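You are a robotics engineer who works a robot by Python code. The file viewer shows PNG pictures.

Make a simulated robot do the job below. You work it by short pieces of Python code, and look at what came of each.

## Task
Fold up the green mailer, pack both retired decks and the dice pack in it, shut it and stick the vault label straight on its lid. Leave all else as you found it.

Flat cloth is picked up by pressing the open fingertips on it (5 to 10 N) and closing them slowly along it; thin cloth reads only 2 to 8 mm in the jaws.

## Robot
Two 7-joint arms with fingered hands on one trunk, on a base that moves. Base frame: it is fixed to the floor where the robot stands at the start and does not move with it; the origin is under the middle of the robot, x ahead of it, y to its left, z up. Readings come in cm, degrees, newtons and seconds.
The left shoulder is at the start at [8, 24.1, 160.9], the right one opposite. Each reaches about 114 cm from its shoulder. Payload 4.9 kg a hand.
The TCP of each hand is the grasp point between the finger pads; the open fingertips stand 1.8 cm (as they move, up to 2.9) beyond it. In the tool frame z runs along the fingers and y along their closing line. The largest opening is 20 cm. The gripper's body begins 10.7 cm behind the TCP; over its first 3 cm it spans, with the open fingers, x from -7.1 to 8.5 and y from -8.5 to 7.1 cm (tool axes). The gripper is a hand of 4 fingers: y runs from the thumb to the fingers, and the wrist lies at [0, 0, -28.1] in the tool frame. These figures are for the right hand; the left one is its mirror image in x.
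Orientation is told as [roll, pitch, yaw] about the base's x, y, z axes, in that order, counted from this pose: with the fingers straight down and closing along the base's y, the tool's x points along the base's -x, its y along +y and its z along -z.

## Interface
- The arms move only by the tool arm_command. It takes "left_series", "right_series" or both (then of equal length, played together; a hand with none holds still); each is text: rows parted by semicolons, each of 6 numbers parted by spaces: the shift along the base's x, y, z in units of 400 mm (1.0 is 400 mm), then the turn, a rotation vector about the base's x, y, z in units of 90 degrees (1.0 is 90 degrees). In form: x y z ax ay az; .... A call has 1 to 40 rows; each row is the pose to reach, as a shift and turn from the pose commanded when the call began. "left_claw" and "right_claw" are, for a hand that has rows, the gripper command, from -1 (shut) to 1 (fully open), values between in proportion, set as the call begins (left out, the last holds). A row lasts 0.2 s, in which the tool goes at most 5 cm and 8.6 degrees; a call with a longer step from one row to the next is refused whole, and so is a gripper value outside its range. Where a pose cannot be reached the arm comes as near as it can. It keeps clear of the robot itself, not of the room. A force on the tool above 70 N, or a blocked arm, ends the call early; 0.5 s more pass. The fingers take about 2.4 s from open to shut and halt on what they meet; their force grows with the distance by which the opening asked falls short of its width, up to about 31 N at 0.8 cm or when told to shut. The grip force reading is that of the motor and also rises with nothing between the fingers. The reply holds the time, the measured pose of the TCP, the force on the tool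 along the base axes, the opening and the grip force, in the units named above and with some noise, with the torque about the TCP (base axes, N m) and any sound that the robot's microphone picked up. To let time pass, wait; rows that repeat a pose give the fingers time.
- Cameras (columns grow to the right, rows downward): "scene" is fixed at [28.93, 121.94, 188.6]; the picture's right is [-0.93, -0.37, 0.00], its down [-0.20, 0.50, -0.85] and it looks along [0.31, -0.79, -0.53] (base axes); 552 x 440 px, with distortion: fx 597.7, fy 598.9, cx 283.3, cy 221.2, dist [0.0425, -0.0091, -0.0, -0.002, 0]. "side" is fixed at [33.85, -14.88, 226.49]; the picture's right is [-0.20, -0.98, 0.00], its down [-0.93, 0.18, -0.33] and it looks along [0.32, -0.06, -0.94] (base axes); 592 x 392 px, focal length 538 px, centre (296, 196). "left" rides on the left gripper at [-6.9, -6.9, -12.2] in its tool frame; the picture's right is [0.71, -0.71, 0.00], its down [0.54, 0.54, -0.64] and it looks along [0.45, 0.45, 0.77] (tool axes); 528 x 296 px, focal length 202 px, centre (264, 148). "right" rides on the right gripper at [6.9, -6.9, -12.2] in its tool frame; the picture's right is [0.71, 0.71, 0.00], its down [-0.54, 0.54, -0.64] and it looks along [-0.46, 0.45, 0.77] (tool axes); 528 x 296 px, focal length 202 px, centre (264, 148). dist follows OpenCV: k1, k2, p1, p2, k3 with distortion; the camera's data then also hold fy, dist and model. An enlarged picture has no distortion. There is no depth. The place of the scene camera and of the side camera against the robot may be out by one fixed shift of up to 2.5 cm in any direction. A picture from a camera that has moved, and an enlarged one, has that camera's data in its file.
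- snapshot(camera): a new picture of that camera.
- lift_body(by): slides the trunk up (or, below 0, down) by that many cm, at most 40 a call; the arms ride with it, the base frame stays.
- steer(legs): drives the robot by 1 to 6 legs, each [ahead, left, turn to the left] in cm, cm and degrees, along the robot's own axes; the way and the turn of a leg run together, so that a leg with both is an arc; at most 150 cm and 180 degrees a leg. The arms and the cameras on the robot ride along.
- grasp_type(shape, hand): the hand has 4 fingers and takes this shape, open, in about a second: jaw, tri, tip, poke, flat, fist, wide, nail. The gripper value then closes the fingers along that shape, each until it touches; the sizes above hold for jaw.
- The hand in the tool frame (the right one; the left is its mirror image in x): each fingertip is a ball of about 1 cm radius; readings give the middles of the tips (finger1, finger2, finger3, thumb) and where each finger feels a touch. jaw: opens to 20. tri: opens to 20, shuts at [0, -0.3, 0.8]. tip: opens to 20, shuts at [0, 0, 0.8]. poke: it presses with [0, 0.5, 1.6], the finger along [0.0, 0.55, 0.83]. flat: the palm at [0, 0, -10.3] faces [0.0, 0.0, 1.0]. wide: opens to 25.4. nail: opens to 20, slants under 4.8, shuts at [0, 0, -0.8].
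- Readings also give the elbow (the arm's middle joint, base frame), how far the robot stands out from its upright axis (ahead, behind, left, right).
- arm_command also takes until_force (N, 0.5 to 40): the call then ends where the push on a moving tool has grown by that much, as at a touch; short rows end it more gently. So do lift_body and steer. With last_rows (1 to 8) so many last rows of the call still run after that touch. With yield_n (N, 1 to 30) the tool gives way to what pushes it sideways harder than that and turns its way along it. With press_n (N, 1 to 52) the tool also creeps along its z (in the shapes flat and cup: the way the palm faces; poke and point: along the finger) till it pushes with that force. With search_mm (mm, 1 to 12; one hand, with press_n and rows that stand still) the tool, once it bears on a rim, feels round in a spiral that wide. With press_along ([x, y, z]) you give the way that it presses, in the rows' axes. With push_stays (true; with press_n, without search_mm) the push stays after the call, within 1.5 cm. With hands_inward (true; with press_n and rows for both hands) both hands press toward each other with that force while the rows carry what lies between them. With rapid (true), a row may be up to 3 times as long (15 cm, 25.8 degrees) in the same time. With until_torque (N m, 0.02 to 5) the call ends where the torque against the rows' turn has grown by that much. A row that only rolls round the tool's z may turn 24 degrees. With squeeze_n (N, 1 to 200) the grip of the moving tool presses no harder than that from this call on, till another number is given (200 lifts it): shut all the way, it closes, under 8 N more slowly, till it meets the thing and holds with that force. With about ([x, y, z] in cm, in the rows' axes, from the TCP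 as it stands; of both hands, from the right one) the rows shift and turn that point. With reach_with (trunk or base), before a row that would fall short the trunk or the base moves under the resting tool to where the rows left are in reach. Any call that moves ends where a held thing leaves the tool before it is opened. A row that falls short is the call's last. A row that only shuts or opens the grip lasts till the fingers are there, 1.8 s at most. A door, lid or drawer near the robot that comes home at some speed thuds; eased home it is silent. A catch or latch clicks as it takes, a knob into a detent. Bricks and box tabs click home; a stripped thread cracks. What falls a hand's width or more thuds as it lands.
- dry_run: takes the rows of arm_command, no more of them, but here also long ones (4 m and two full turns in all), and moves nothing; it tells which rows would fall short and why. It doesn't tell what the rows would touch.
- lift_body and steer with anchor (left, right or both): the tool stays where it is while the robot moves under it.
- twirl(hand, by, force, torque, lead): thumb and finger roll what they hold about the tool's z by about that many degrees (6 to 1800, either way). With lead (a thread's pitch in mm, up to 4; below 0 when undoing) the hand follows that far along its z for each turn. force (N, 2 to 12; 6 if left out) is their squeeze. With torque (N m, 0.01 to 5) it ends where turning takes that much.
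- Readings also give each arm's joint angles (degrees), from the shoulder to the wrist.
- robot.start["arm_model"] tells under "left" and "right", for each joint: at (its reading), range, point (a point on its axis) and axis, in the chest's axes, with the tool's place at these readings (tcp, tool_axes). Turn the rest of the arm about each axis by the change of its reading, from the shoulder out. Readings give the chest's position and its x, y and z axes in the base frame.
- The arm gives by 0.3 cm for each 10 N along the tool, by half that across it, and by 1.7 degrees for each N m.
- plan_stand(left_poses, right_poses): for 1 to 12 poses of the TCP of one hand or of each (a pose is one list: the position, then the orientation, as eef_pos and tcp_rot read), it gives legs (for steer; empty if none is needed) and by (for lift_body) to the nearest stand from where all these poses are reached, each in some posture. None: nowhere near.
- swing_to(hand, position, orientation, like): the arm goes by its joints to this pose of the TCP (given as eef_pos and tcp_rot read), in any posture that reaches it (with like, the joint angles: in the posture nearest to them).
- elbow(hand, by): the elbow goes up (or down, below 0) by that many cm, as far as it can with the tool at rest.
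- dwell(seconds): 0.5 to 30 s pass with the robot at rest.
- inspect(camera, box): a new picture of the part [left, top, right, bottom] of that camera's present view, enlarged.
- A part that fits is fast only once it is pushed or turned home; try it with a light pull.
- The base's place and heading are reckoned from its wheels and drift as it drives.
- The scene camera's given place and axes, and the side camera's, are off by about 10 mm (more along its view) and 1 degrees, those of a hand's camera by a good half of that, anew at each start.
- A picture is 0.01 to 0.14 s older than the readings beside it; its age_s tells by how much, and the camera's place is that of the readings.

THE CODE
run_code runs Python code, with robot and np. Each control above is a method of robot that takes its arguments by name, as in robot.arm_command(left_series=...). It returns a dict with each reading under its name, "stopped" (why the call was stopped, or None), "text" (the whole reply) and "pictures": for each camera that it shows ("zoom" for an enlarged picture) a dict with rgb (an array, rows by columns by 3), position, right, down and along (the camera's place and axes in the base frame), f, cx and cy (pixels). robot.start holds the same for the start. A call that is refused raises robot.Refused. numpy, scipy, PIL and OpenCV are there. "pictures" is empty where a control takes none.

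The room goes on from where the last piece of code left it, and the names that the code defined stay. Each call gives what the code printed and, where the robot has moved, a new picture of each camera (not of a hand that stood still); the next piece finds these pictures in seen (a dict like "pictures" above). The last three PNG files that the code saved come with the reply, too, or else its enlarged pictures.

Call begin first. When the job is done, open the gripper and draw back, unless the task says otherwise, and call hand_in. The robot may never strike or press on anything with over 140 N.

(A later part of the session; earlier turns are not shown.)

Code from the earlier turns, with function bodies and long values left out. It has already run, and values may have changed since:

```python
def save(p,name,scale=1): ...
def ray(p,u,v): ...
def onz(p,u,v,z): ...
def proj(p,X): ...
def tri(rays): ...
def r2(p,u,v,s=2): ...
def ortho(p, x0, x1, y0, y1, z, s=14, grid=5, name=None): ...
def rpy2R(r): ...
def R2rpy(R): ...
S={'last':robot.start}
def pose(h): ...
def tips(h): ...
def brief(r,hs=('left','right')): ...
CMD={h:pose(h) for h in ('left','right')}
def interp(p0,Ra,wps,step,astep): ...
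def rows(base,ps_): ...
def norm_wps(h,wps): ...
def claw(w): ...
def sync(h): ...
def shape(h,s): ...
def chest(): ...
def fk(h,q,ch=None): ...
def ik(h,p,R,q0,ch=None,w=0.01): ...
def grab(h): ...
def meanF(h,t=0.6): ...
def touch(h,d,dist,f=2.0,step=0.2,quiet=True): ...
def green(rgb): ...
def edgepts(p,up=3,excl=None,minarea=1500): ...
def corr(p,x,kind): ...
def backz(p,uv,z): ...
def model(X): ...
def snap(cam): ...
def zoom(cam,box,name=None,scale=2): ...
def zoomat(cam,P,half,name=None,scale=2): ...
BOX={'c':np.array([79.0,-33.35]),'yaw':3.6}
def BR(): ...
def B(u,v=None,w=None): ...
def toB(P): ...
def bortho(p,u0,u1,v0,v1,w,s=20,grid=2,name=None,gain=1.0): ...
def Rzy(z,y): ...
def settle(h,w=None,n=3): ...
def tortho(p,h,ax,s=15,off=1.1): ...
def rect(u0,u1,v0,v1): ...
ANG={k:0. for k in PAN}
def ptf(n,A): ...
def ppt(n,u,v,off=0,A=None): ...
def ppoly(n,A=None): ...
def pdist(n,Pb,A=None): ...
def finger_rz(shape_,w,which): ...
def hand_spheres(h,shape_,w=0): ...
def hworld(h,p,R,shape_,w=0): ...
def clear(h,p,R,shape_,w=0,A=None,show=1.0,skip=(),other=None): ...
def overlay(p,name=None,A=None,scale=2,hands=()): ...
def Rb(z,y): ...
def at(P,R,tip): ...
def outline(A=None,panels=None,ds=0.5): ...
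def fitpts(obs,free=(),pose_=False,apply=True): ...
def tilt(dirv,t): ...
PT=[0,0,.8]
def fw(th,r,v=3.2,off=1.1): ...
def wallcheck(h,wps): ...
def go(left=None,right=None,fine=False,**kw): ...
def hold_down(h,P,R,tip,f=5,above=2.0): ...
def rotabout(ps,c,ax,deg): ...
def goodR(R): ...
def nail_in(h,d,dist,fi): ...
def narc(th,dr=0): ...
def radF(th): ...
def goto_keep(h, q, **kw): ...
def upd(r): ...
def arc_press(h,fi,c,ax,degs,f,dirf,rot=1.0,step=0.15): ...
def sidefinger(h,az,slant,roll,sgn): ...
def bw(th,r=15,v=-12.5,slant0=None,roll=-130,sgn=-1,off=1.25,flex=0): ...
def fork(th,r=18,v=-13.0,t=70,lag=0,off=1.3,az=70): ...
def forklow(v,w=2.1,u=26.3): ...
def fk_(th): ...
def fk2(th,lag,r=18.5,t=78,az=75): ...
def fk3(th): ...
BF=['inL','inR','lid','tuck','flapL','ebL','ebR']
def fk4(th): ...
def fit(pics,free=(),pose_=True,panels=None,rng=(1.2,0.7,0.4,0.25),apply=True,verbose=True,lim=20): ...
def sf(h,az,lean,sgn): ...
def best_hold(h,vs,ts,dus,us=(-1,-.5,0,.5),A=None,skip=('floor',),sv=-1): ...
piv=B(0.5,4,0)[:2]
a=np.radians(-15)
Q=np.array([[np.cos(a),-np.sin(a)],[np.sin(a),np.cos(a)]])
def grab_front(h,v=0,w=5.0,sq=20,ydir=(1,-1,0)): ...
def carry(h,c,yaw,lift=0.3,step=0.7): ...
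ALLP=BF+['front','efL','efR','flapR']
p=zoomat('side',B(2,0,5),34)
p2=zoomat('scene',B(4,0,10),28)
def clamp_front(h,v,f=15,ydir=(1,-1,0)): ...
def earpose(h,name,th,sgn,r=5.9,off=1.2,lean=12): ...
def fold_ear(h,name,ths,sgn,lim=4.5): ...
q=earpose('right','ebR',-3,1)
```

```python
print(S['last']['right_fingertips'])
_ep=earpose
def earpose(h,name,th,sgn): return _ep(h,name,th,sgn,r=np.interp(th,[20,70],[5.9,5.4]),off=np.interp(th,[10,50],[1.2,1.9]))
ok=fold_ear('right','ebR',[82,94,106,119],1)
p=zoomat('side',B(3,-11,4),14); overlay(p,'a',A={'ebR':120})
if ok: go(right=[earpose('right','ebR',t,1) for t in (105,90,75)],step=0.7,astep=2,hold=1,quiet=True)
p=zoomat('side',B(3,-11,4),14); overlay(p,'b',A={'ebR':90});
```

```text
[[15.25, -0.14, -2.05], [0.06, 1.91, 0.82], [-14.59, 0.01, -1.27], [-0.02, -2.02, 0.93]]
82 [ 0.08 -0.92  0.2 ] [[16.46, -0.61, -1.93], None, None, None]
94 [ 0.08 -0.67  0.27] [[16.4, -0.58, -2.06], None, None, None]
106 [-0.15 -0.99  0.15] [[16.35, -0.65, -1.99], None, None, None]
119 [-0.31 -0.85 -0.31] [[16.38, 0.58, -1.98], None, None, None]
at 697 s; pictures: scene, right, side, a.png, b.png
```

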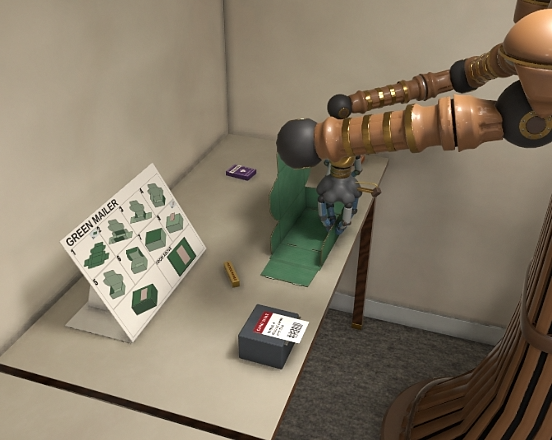

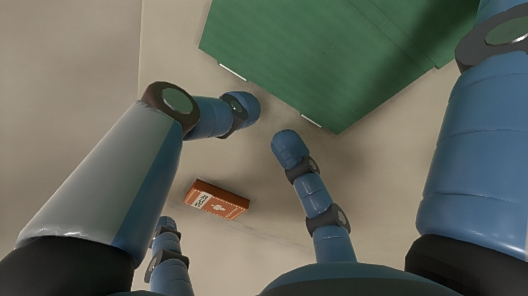

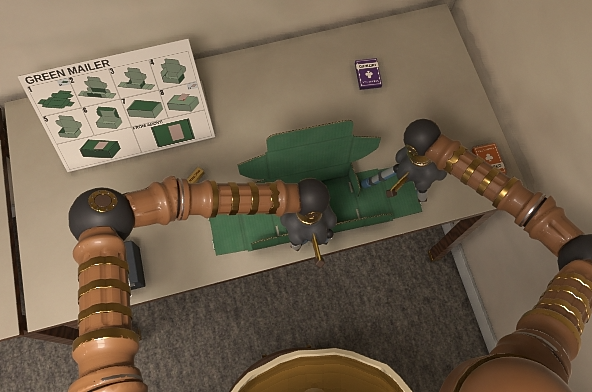

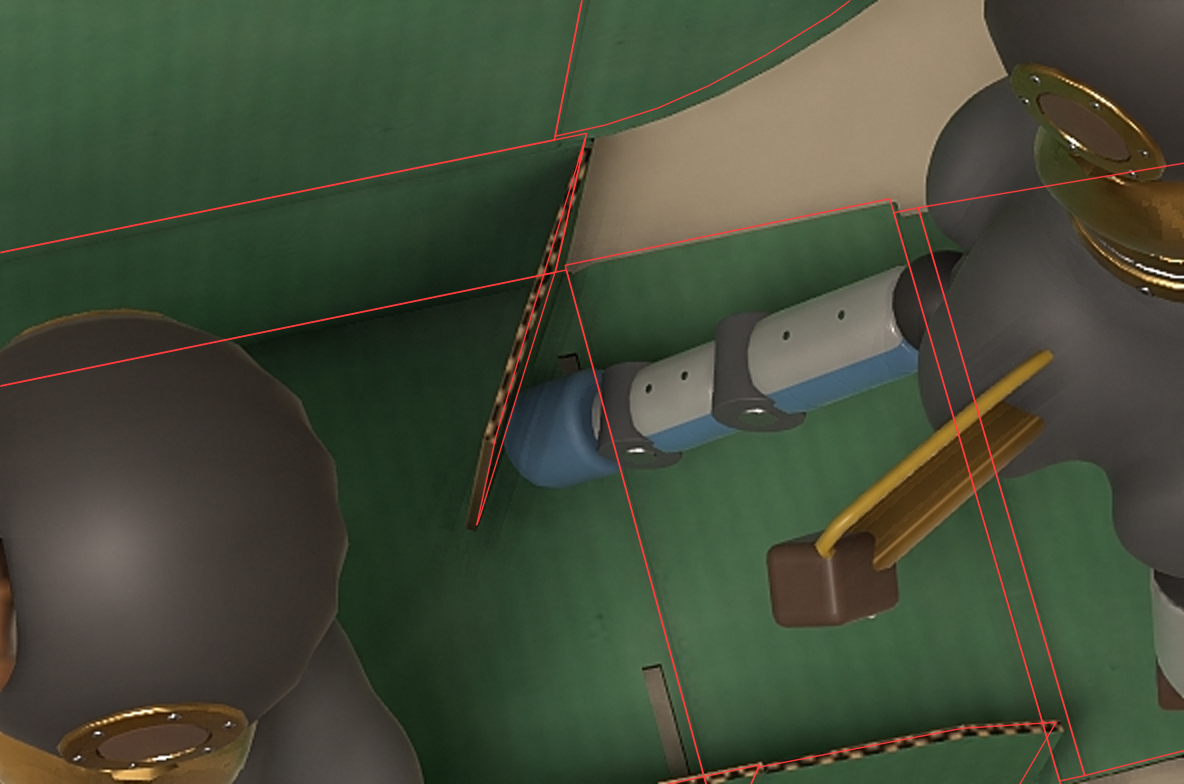

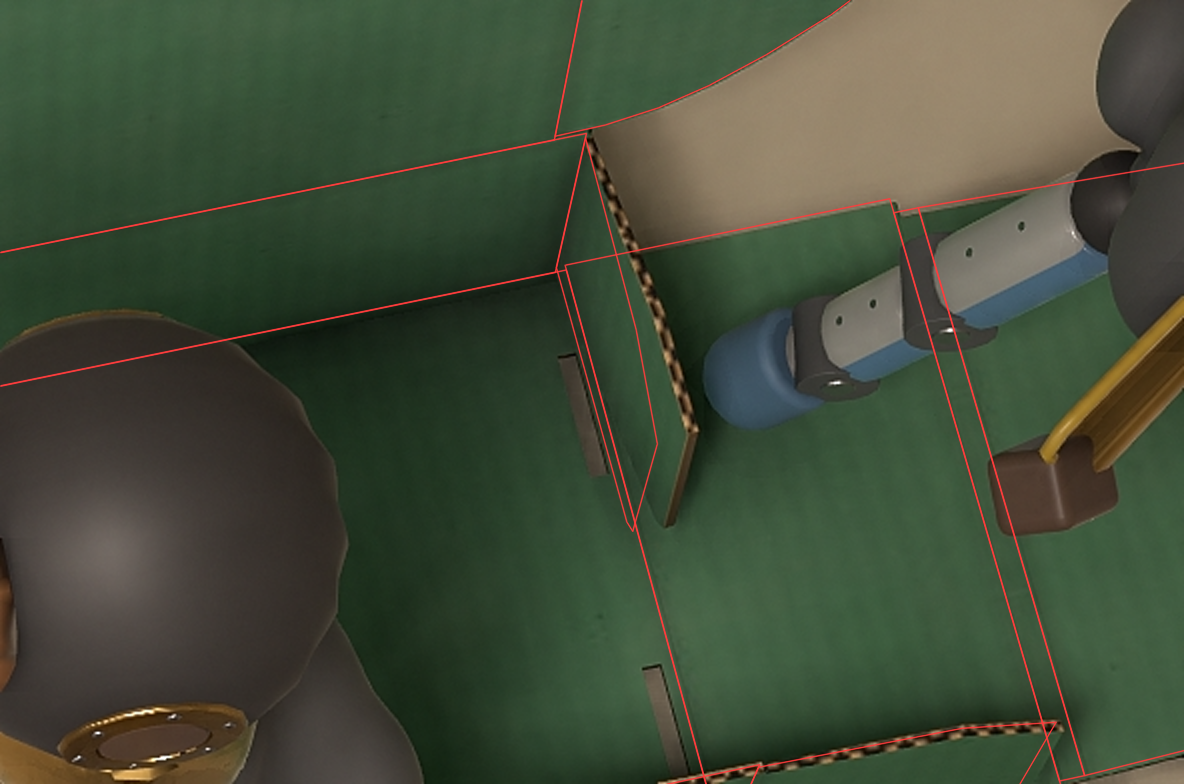

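```python
ok=fold_ear('right','ebR',[95,115,124,131],1)
assert ok
go(right=[earpose('right','ebR',t,1) for t in (118,105,90,75)],step=0.7,astep=2,hold=1,quiet=True)
ANG['ebR']=91
for th in (-15,30,70,100,131): print(th,clear('right',*earpose('right','efR',th,1),'tip',2,A={'efR':max(th,0)},show=1.2,other=('left',*pose('left'),'jaw',1)))
q=earpose('right','efR',-16,1)
go(right=[CMD['right'][0]+BR()@[0,-8,2],(q[0]+BR()@[0,-6,2],q[1]),q[0]+BR()@[0,-2,1]],step=1.5,fine=True,quiet=True); r=go(right=[q],step=0.7,fine=True); print(r['right_fingertips'],r['right_joint angles'])
ok=fold_ear('right','efR',[0,10,20,30,40,52,65,80,95,108,120,131],1)
overlay(zoomat('side',B(0,-11,4),14),'a',A={'efR':131})
if ok: go(right=[earpose('right','efR',t,1) for t in (118,105,90,75)],step=0.7,astep=2,hold=1,quiet=True)
overlay(zoomat('side',B(0,-11,4),14),'b',A={'efR':90,'ebR':90});
```

```text
95 [ 0.14 -0.15  0.25] None
115 [ 0.05 -0.46 -0.08] [[15.64, -0.59, -1.12], None, None, None]
124 [-0.34 -0.42 -0.14] [[16.55, 0.51, -2.21], None, None, None]
131 [-0.02 -0.71  0.01] [[16.37, 0.61, -2.01], None, None, None]
-15 [(0.8, 'table', 'f0.tip')]
30 [(0.3, 'efR', 'f0.tip'), (0.9, 'sideR', 'f0.tip'), (1.1, 'table', 'f0.tip')]
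70 [(0.7, 'efR', 'f0.tip')]
100 [(0.7, 'efR', 'f0.tip')]
131 [(0.7, 'efR', 'f0.tip')]
R [ 63.84 -60.02  87.9 ] [   0.2  -12.3 -101. ] F [-0.1, -0.6, -0.2] w 1.95 gf 0.0 el [ 31. -77. 124.]
    left_still pressing with: 15 | left_touch: [[-0.67, 0.17, 0.72], [-0.09, 0.71, 0.65], [0.61, -0.13, 0.76], [0.31, -0.61, 0.67]] | right joints allow a turn about the tool's z of: [180.0, -250.0]
[[14.01, 0.03, -0.82], [0.06, 1.91, 0.82], [-14.59, 0.01, -1.27], [-0.02, -2.02, 0.93]] [85.0, 63.0, -115.2, 114.8, 46.5, -90.3, 50.3]
0 [0.04 0.01 0.15] None
10 [-0.33 -0.32 -0.25] [[14.83, 0.92, -1.3], None, None, None]
20 [-1.23 -1.27 -0.54] [[16.5, 0.52, -2.05], None, None, None]
30 [-1.63 -0.35  0.09] [[16.42, 0.53, -2.05], None, None, None]
40 [-1.08 -0.68 -0.54] [[16.45, 0.56, -1.99], None, None, None]
52 [-0.57 -1.02 -0.22] [[16.37, 0.64, -1.94], None, None, None]
65 [-0.4  -0.81 -0.37] [[16.49, 0.61, -1.96], None, None, None]
80 [-0.1  -0.96  0.07] [[16.38, 0.62, -1.95], None, None, None]
95 [ 0.09 -0.9   0.08] [[16.41, -0.62, -2.0], None, None, None]
108 [ 0.09 -0.57 -0.28] [[16.39, -0.6, -2.05], None, None, None]
120 [ 0.22 -0.69 -0.21] [[16.34, -0.59, -1.97], None, None, None]
131 [ 0.6  -0.26 -0.07] [[16.42, -0.56, -2.1], None, None, None]
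at 741 s; pictures: scene, right, side, a.png, b.png
```

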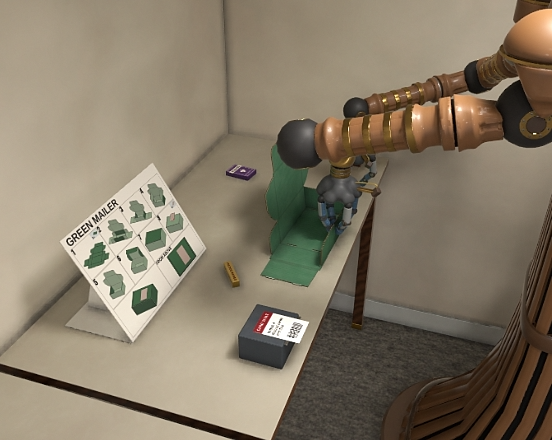

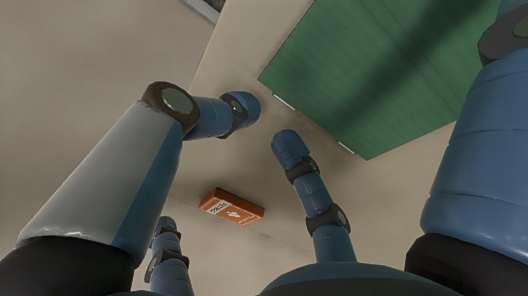

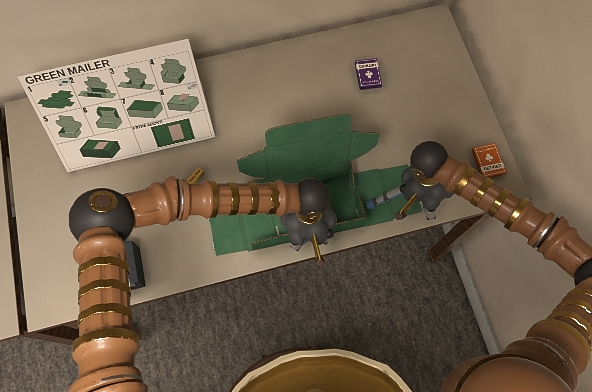

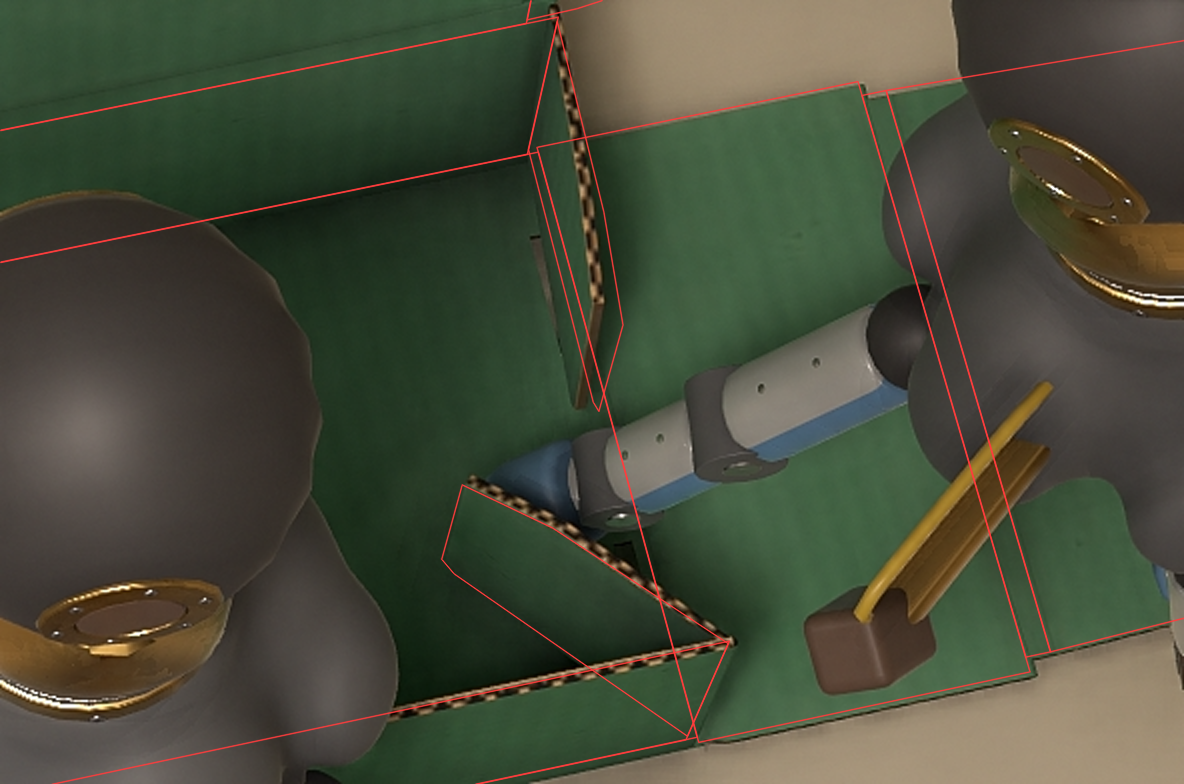

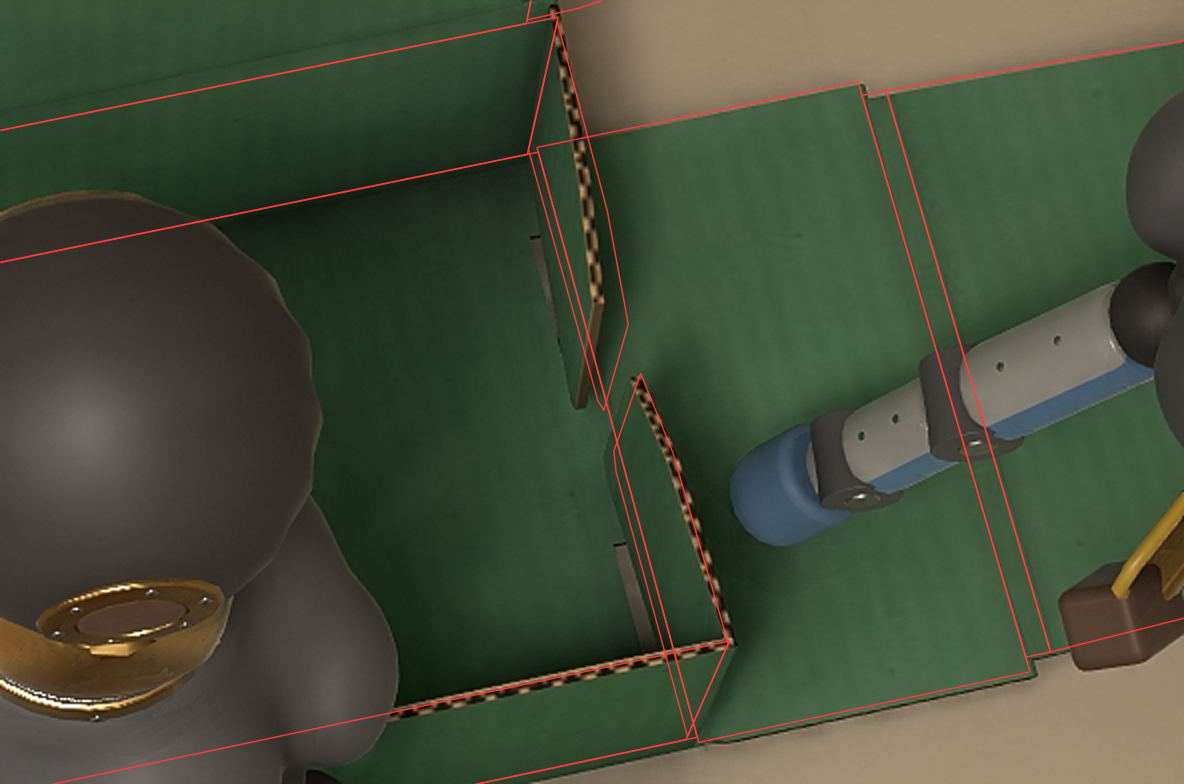

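```python
ANG['ebR']=95;ANG['efR']=91
go(right=[CMD['right'][0]+BR()@[0,-6,2],CMD['right'][0]+BR()@[-2,-6,18]],quiet=True)
sync('left'); settle('left',5); go(left=[CMD['left'][0]+[0,0,12],B(-8,25,20)],quiet=True)
shape('left','tip'); settle('left',2); shape('right','jaw'); settle('right',5)
p=zoomat('side',B(2,0,5),34); p2=zoomat('scene',B(4,0,10),28)
fit([p,p2],free=('back','lid','front'),rng=(1,.6,.4,.3),panels=ALLP)
go(right=[(B(-10,-12,18),tilt([1,1,0],0))],quiet=True)
r=clamp_front('right',-4,ydir=(1,1,0)); print(r['right_joint angles'])
for n in ('ebL','efL'):
  for th in (-16,30,100,131): print(th,clear('left',*earpose('left',n,th,-1),'tip',2,A={n:max(th,0)},show=1.2,other=('right',*pose('right'),'jaw',1)))
q=earpose('left','ebL',-16,-1); print(q,q[0]+q[1]@[14.5,0,-1.25])
r=go(left=[(B(-2,36,18),q[1]),(q[0]+BR()@[0,5,9],q[1]),q[0]+BR()@[0,2,2.5]],fine=True); print(r['left_joint angles'])
```

```text
fit c [ 76.91 -28.75] yaw 1.16 {'back': 84.5, 'lid': -1.4, 'front': 89.0} n 666 med 0.058 {'lid': 12, 'tuck': 67, 'flapR': 40, 'flapL': 75, 'inL': 21, 'efR': 31, 'ebL': 45, 'ebR': 45, 'efL': 64, 'front': 193, 'inR': 73}
R [ 69.02 -32.83  89.67] [ -0.1  -0.2 -43.8] F [0.2, 0.5, 0.4] w 0.89 gf 30.1 el [ 48. -68. 124.]
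    left_mean force: [0.07, 0.0, -0.1] | right_mean force: [0.2, -0.06, 0.14] | right_touch: [[0.58, 0.08, 0.6], [0.04, 0.64, 0.72], [-0.52, -0.12, 0.7], [-0.25, -0.68, 0.6]] | right joints allow a turn about the tool's z of: [190.0, -210.0]
R [ 69.07 -32.95  89.33] [  0.   -0.3 -43.8] F [0.8, -1.7, 14.5] w 0.9 gf 29.9 el [ 48. -68. 124.]
    left_mean force: [0.03, 0.07, -0.18] | right_mean force: [0.1, -0.91, 12.83] | right_still pressing with: 15 | right_touch: [[0.61, 0.22, 0.58], [0.16, 0.62, 0.75], [-0.51, -0.11, 0.69], [-0.25, -0.7, 0.68]] | right joints allow a turn about the tool's z of: [190.0, -210.0]
[56.8, 62.1, -111.6, 114.9, 55.2, -84.4, 19.0]
-16 [(0.5, 'table', 'f0.tip')]
30 [(0.3, 'ebL', 'f0.tip'), (1.0, 'sideL', 'f0.tip')]
100 [(0.7, 'ebL', 'f0.tip')]
131 [(0.6, 'ebL', 'f0.tip')]
-16 [(0.7, 'table', 'f0.tip')]
30 [(0.3, 'efL', 'f0.tip'), (0.9, 'sideL', 'f0.tip'), (1.1, 'table', 'f0.tip')]
100 [(0.7, 'efL', 'f0.tip')]
131 [(0.6, 'efL', 'f0.tip')]
(array([88.93,  2.74, 87.44]), array([[ 0.12,  0.99,  0.02],
       [ 0.97, -0.12,  0.21],
       [ 0.21,  0.  , -0.98]])) [90.58 16.57 91.67]
L [88.82  4.67 90.07] [  0.   11.7 -97.1] F [-0.7, -0.4, -0.2] w 1.95 gf 0.1 el [ 64.  28. 136.]
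    right_still pressing with: 15 | right_touch: [[0.48, 0.14, 0.65], [0.18, 0.58, 0.74], [-0.52, 0.01, 0.74], [-0.12, -0.66, 0.61]] | left joints allow a turn about the tool's z of: [220.0, -160.0]
[27.9, 79.0, -114.9, 80.3, 74.2, -73.5, 52.5]
at 782 s; pictures: scene, right, left, side, 646_zoom.png, 648_zoom.png
```

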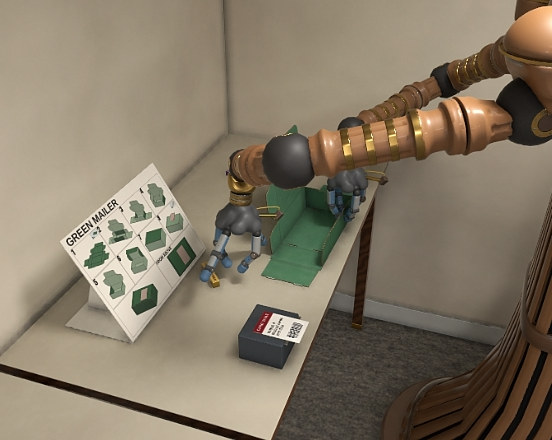

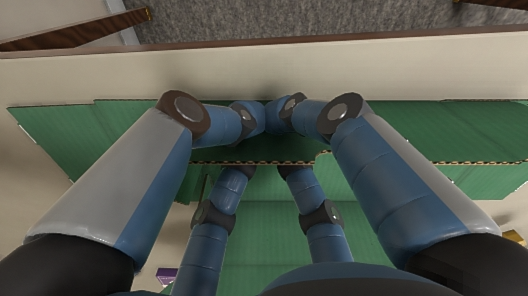

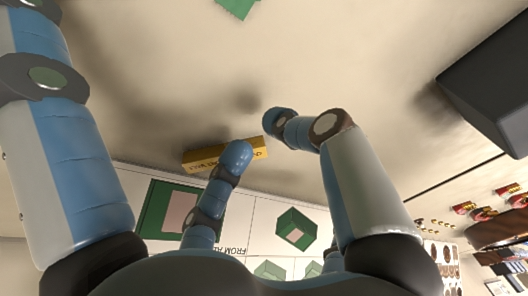

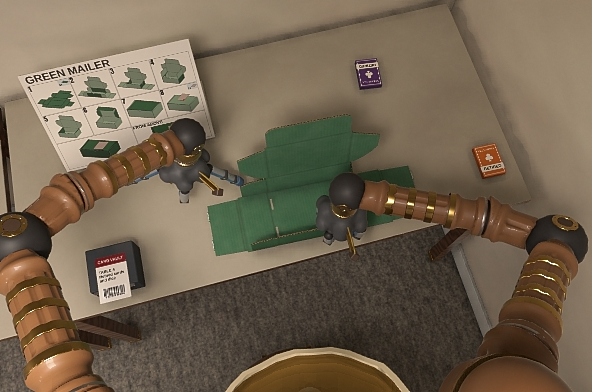

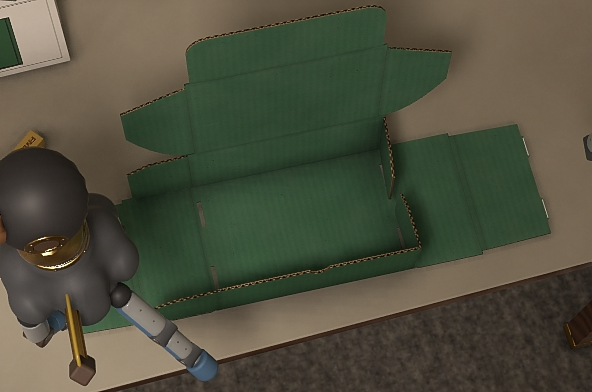

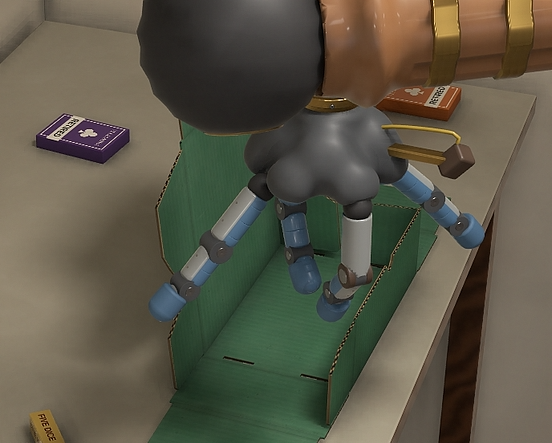

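```python
def earpose(h,name,th,sgn): return _ep(h,name,th,sgn,r=np.interp(th,[20,70],[5.9,5.4]),off=np.interp(th,[10,50],[1.2,1.9]),lean=np.interp(th,[20,80],[19,12]) if name=='ebL' else 12)
q=earpose('left','ebL',-16,-1)
go(left=[(q[0]+BR()@[0,2,2],q[1])],quiet=True); r=go(left=[q],step=0.7,fine=True,quiet=True); print(toB(tips('left')))
ok=fold_ear('left','ebL',[0,10,20,30,40,52,65,80,95,108,120,130],-1)
overlay(zoomat('side',B(0,11,4),14),'a',A={'ebL':130})
assert ok
go(left=[earpose('left','ebL',t,-1) for t in (118,105,90,75)],step=0.7,astep=2,hold=1,quiet=True)
ANG['ebL']=92
q=earpose('left','efL',-16,-1); print(q[0]+q[1]@[14.5,0,-1.25])
go(left=[CMD['left'][0]+BR()@[0,7,2],(q[0]+BR()@[0,4,2],q[1])],step=1.5,fine=True,quiet=True)
overlay(zoomat('side',B(0,11,4),14),'b');
```

```text
[[10.51 16.91  1.57]
 [14.54 31.    4.27]
 [14.35 43.98 10.76]
 [10.6  31.46  4.38]]
0 [0.45 0.14 0.05] None
10 [0.79 0.02 0.2 ] [[-13.04, -1.0, -3.62], None, None, None]
20 [0.97 0.01 0.04] [[-12.83, -1.05, -3.37], None, None, None]
30 [ 0.93 -0.13  0.04] [[-14.18, -0.9, -0.82], None, None, None]
40 [ 0.78  1.55 -0.53] [[-16.52, -0.53, -2.03], None, None, None]
52 [ 0.82  1.27 -0.44] [[-16.45, -0.62, -2.02], None, None, None]
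65 [ 0.35  1.19 -0.3 ] [[-16.42, -0.57, -1.97], None, None, None]
80 [0.37 1.01 0.21] [[-16.46, -0.6, -1.98], None, None, None]
95 [-0.34  0.73  0.17] [[-16.39, -0.63, -1.98], None, None, None]
108 [-0.17  1.35 -0.28] [[-16.46, 0.59, -2.03], None, None, None]
120 [-0.24  1.05 -0.01] [[-16.37, 0.63, -1.96], None, None, None]
130 [-0.42  0.76 -0.27] [[-16.35, 0.55, -1.97], None, None, None]
[59.6 15.6 91.9]
at 819 s; pictures: scene, left, side, a.png, b.png
```

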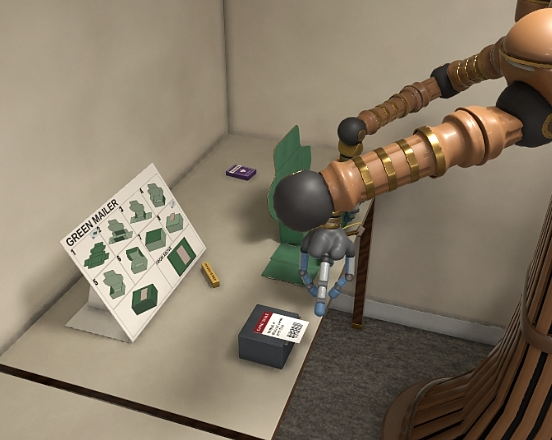

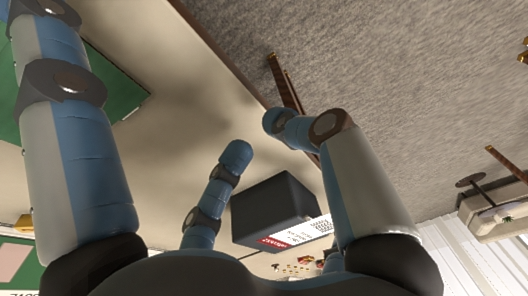

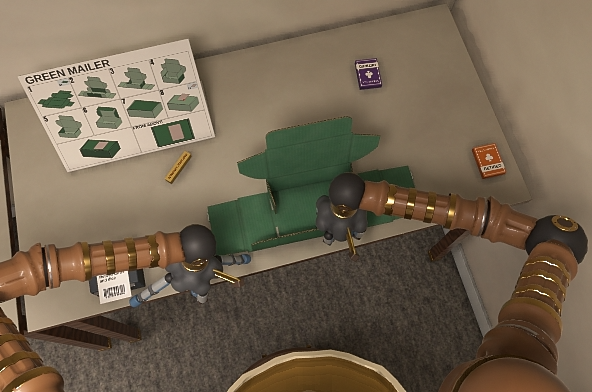

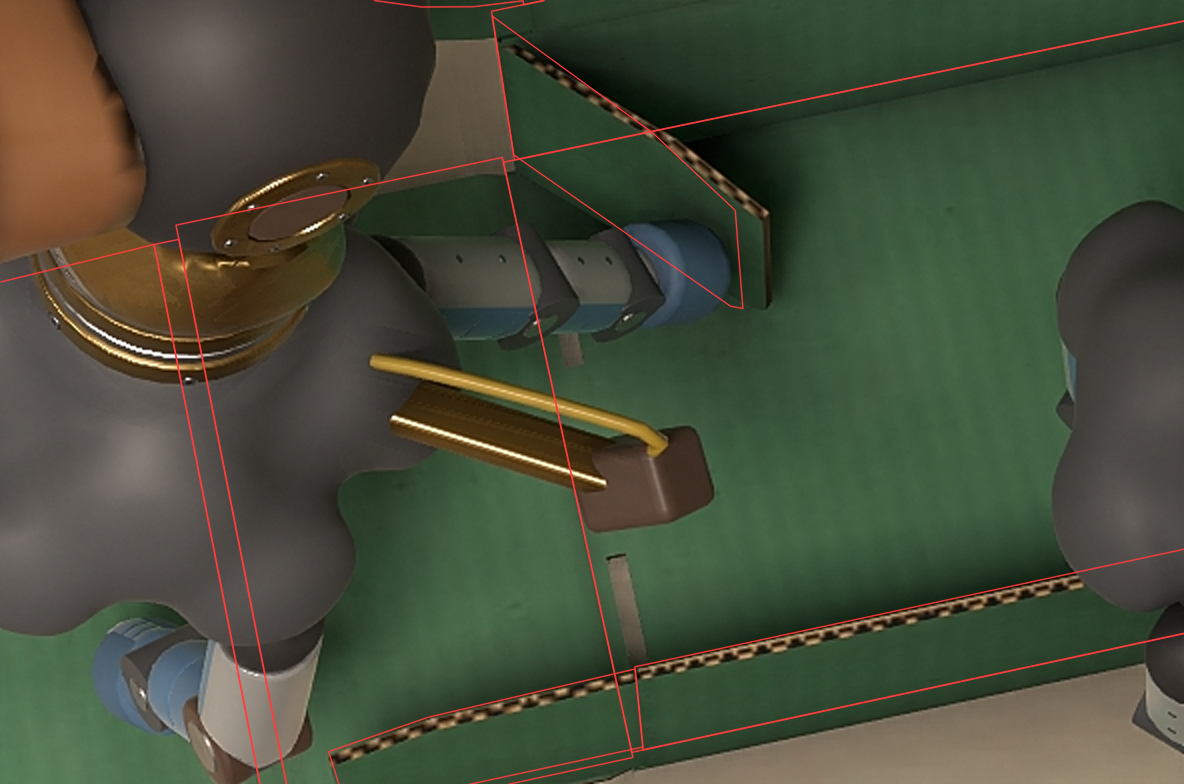

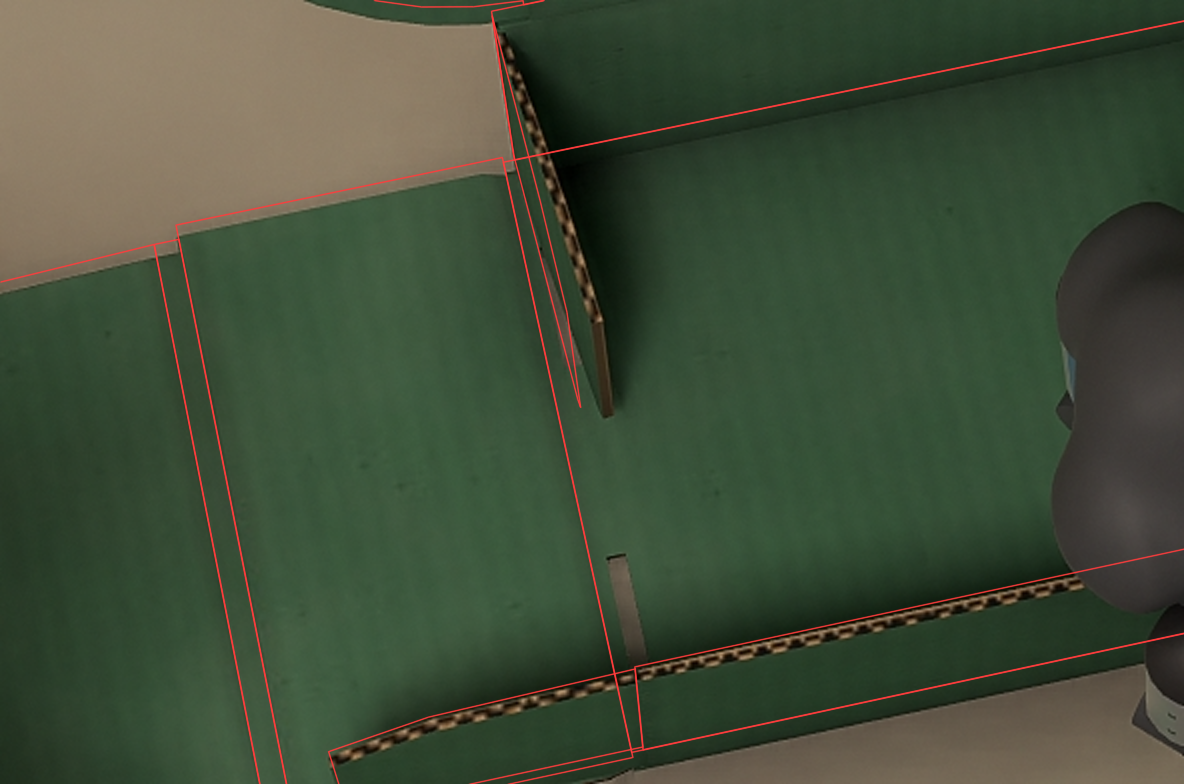

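```python
ANG['ebL']=96
p=zoomat('side',B(2,0,5),34); p2=zoomat('scene',B(4,0,10),28)
fit([p,p2],free=('back','lid','front'),rng=(.8,.6,.4,.3),panels=['inL','inR','lid','tuck','flapL','flapR','front','efL'])
q=earpose('left','efL',-16,-1)
go(left=[q[0]+BR()@[0,1.5,1]],fine=True,quiet=True,step=1); r=go(left=[q],step=0.7,fine=True,quiet=True); print(toB(tips('left')))
ok=fold_ear('left','efL',[0,10,20,30,40,52,65,80,95,108,120,129],-1)
assert ok
go(left=[earpose('left','efL',t,-1) for t in (118,105,90,75)],step=0.7,astep=2,hold=1,quiet=True)
ANG['efL']=91
go(left=[CMD['left'][0]+BR()@[0,2,3],CMD['left'][0]+BR()@[0,4,16]],step=1.5,quiet=True)
overlay(zoomat('side',B(0,5,4),20),'b'); zoomat('scene',[96,7,85],12,'a');
```

```text
fit c [ 76.62 -28.79] yaw 1.15 {'back': 84.7, 'lid': -0.5, 'front': 89.0} n 479 med 0.058 {'lid': 14, 'tuck': 118, 'flapR': 71, 'flapL': 84, 'inL': 66, 'efL': 29, 'front': 67, 'inR': 30}
[[-10.74  17.18   1.69]
 [-11.75  31.7    2.84]
 [-16.45  44.7    7.92]
 [-15.62  30.79   2.96]]
0 [-0.17 -0.09  0.09] None
10 [-0.82  0.43 -0.24] [[-15.01, 0.84, -1.52], None, None, None]
20 [-1.08 -0.06 -0.01] [[-15.5, 0.56, -0.91], None, None, None]
30 [-1.36  1.08 -0.51] [[-16.15, 0.6, -1.48], None, None, None]
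40 [-0.64  0.69 -0.21] [[-15.75, 0.54, -1.28], None, None, None]
52 [-0.48  1.03 -0.6 ] [[-16.03, 0.6, -1.63], None, None, None]
65 [-0.74  0.97  0.54] [[-16.34, 0.61, -2.05], None, None, None]
80 [-0.22  1.44 -0.41] [[-16.41, -0.54, -1.97], None, None, None]
95 [0.1  1.15 0.12] [[-16.34, -0.57, -1.95], None, None, None]
108 [ 0.23  0.85 -0.35] [[-16.33, -0.54, -2.01], None, None, None]
120 [ 0.72  0.51 -0.73] [[-16.42, -0.6, -1.97], None, None, None]
129 [ 0.24  0.99 -0.2 ] [[-16.4, -0.58, -2.02], None, None, None]
at 852 s; pictures: scene, left, side, b.png, a.png
```

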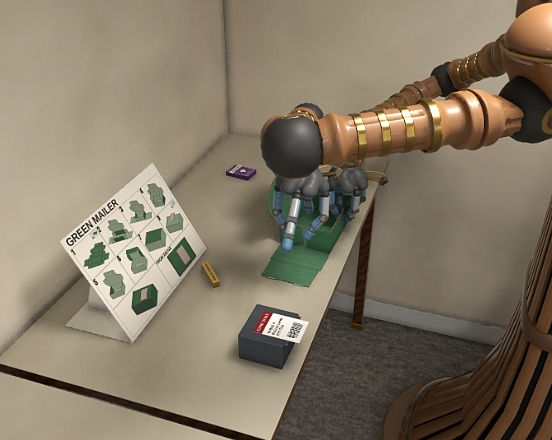

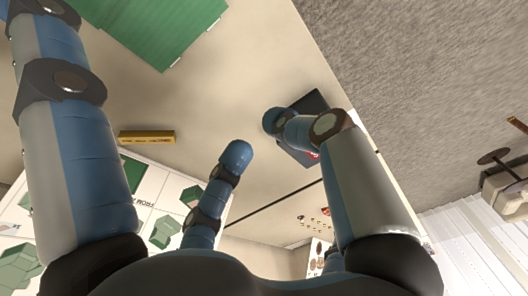

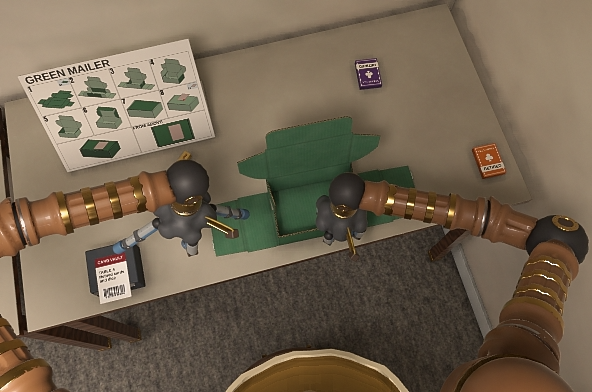

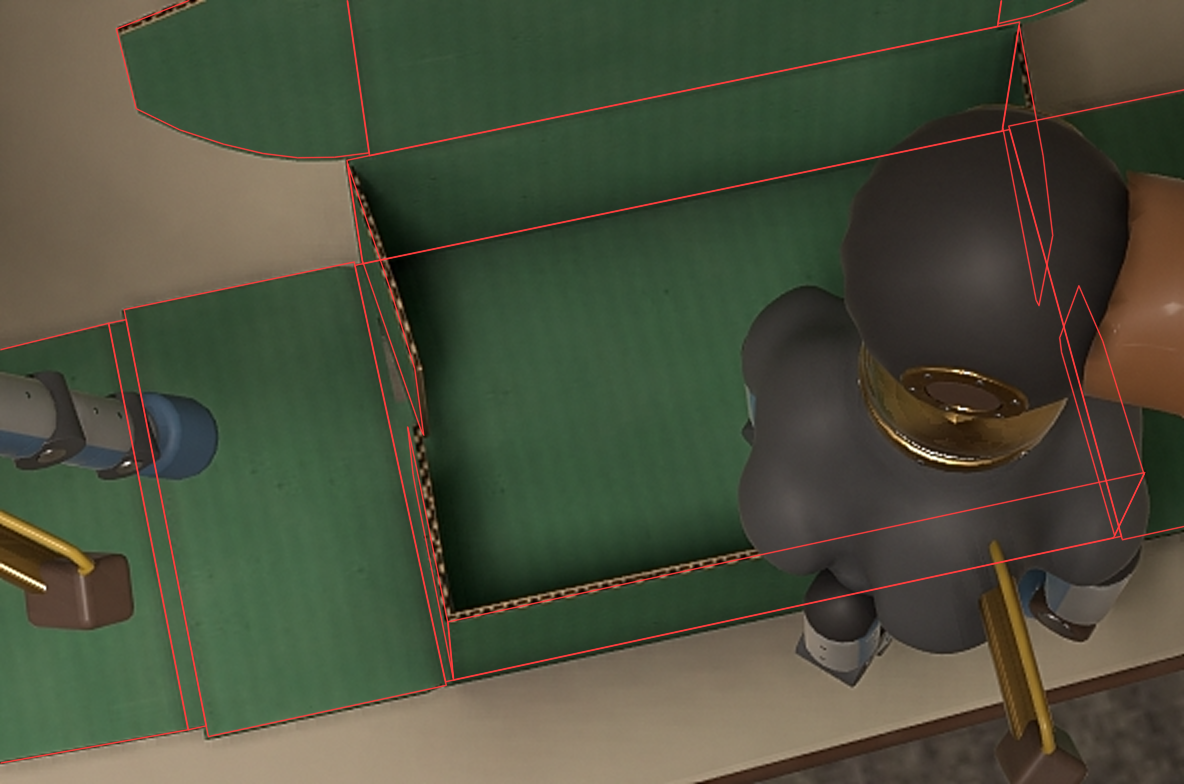

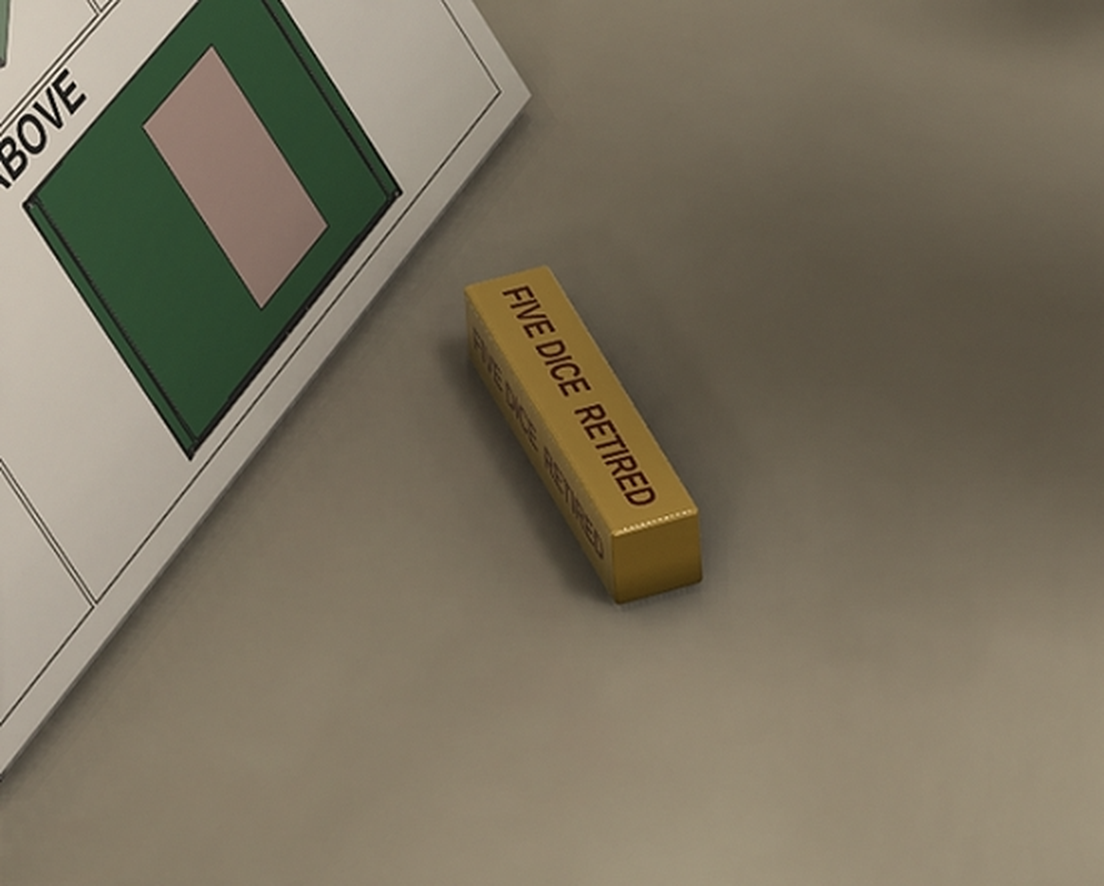

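```python
ANG['efL']=92.5
def sidepose(sd,al,ph,t,rho=6.3,u=-2.5,off=1.2):
    s=1 if sd=='L' else -1; A={'side'+sd:al,'sp'+sd:ph/2,'in'+sd:ph/2}
    return at(B(ppt('in'+sd,u,s*(20.72+rho),-off,A)),tilt([0,-s,0],t),PT),A
PATH=[(9,4,48),(15,12,46),(25,20,42),(40,22,38),(55,22,33),(70,22,28),(82,22,24),(90,24,20),(90,40,18),(90,55,16),(90,70,14),(90,85,12),(90,100,10),(90,115,8),(90,130,4)]
cl=at(B(-7.75,-7,5),tilt([1,1,0],0),PT)
print(clear('right',*cl,'jaw',1,show=1.5,skip=('front',)))
for al,ph,t in PATH:
    q,A=sidepose('L',al,ph,t); print(al,ph,t,[c for c in clear('left',*q,'poke',A=A,show=0.8,other=('right',*cl,'jaw',1)) if c[2]!='f3.tip'])
go(left=[([76,5,108],tilt([0,-1,0],30))],quiet=True); shape('left','poke')
a=zoomat('scene',[70,26,90],14,'a'); b=zoom('side',[70,225,170,315],'b')
```

```text
[(0.4, 'efR', 'f2.1')]
9 4 48 [(-0.1, 'inL', 'f3.2'), (0.4, 'inL', 'f2.2'), (0.6, 'table', 'f3.2'), (0.7, 'inL', 'f0.2')]
15 12 46 [(0.6, 'inL', 'f2.2')]
25 20 42 []
40 22 38 []
55 22 33 []
70 22 28 []
82 22 24 []
90 24 20 []
90 40 18 [(3.0, 'other palm', 'f1.1')]
90 55 16 [(1.0, 'other palm', 'f1.1')]
90 70 14 [(-0.8, 'other palm', 'f1.1')]
90 85 12 [(-1.7, 'other palm', 'f1.1')]
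90 100 10 [(-1.3, 'other f1.0', 'f1.1')]
90 115 8 [(-1.2, 'other f1.0', 'f1.1'), (0.8, 'lid', 'f2.1')]
90 130 4 [(-1.1, 'other f1.0', 'f1.1'), (-0.2, 'front', 'f0.2'), (0.6, 'lid', 'f2.1')]
at 858 s; pictures: scene, left, side, a.png, b.png
```

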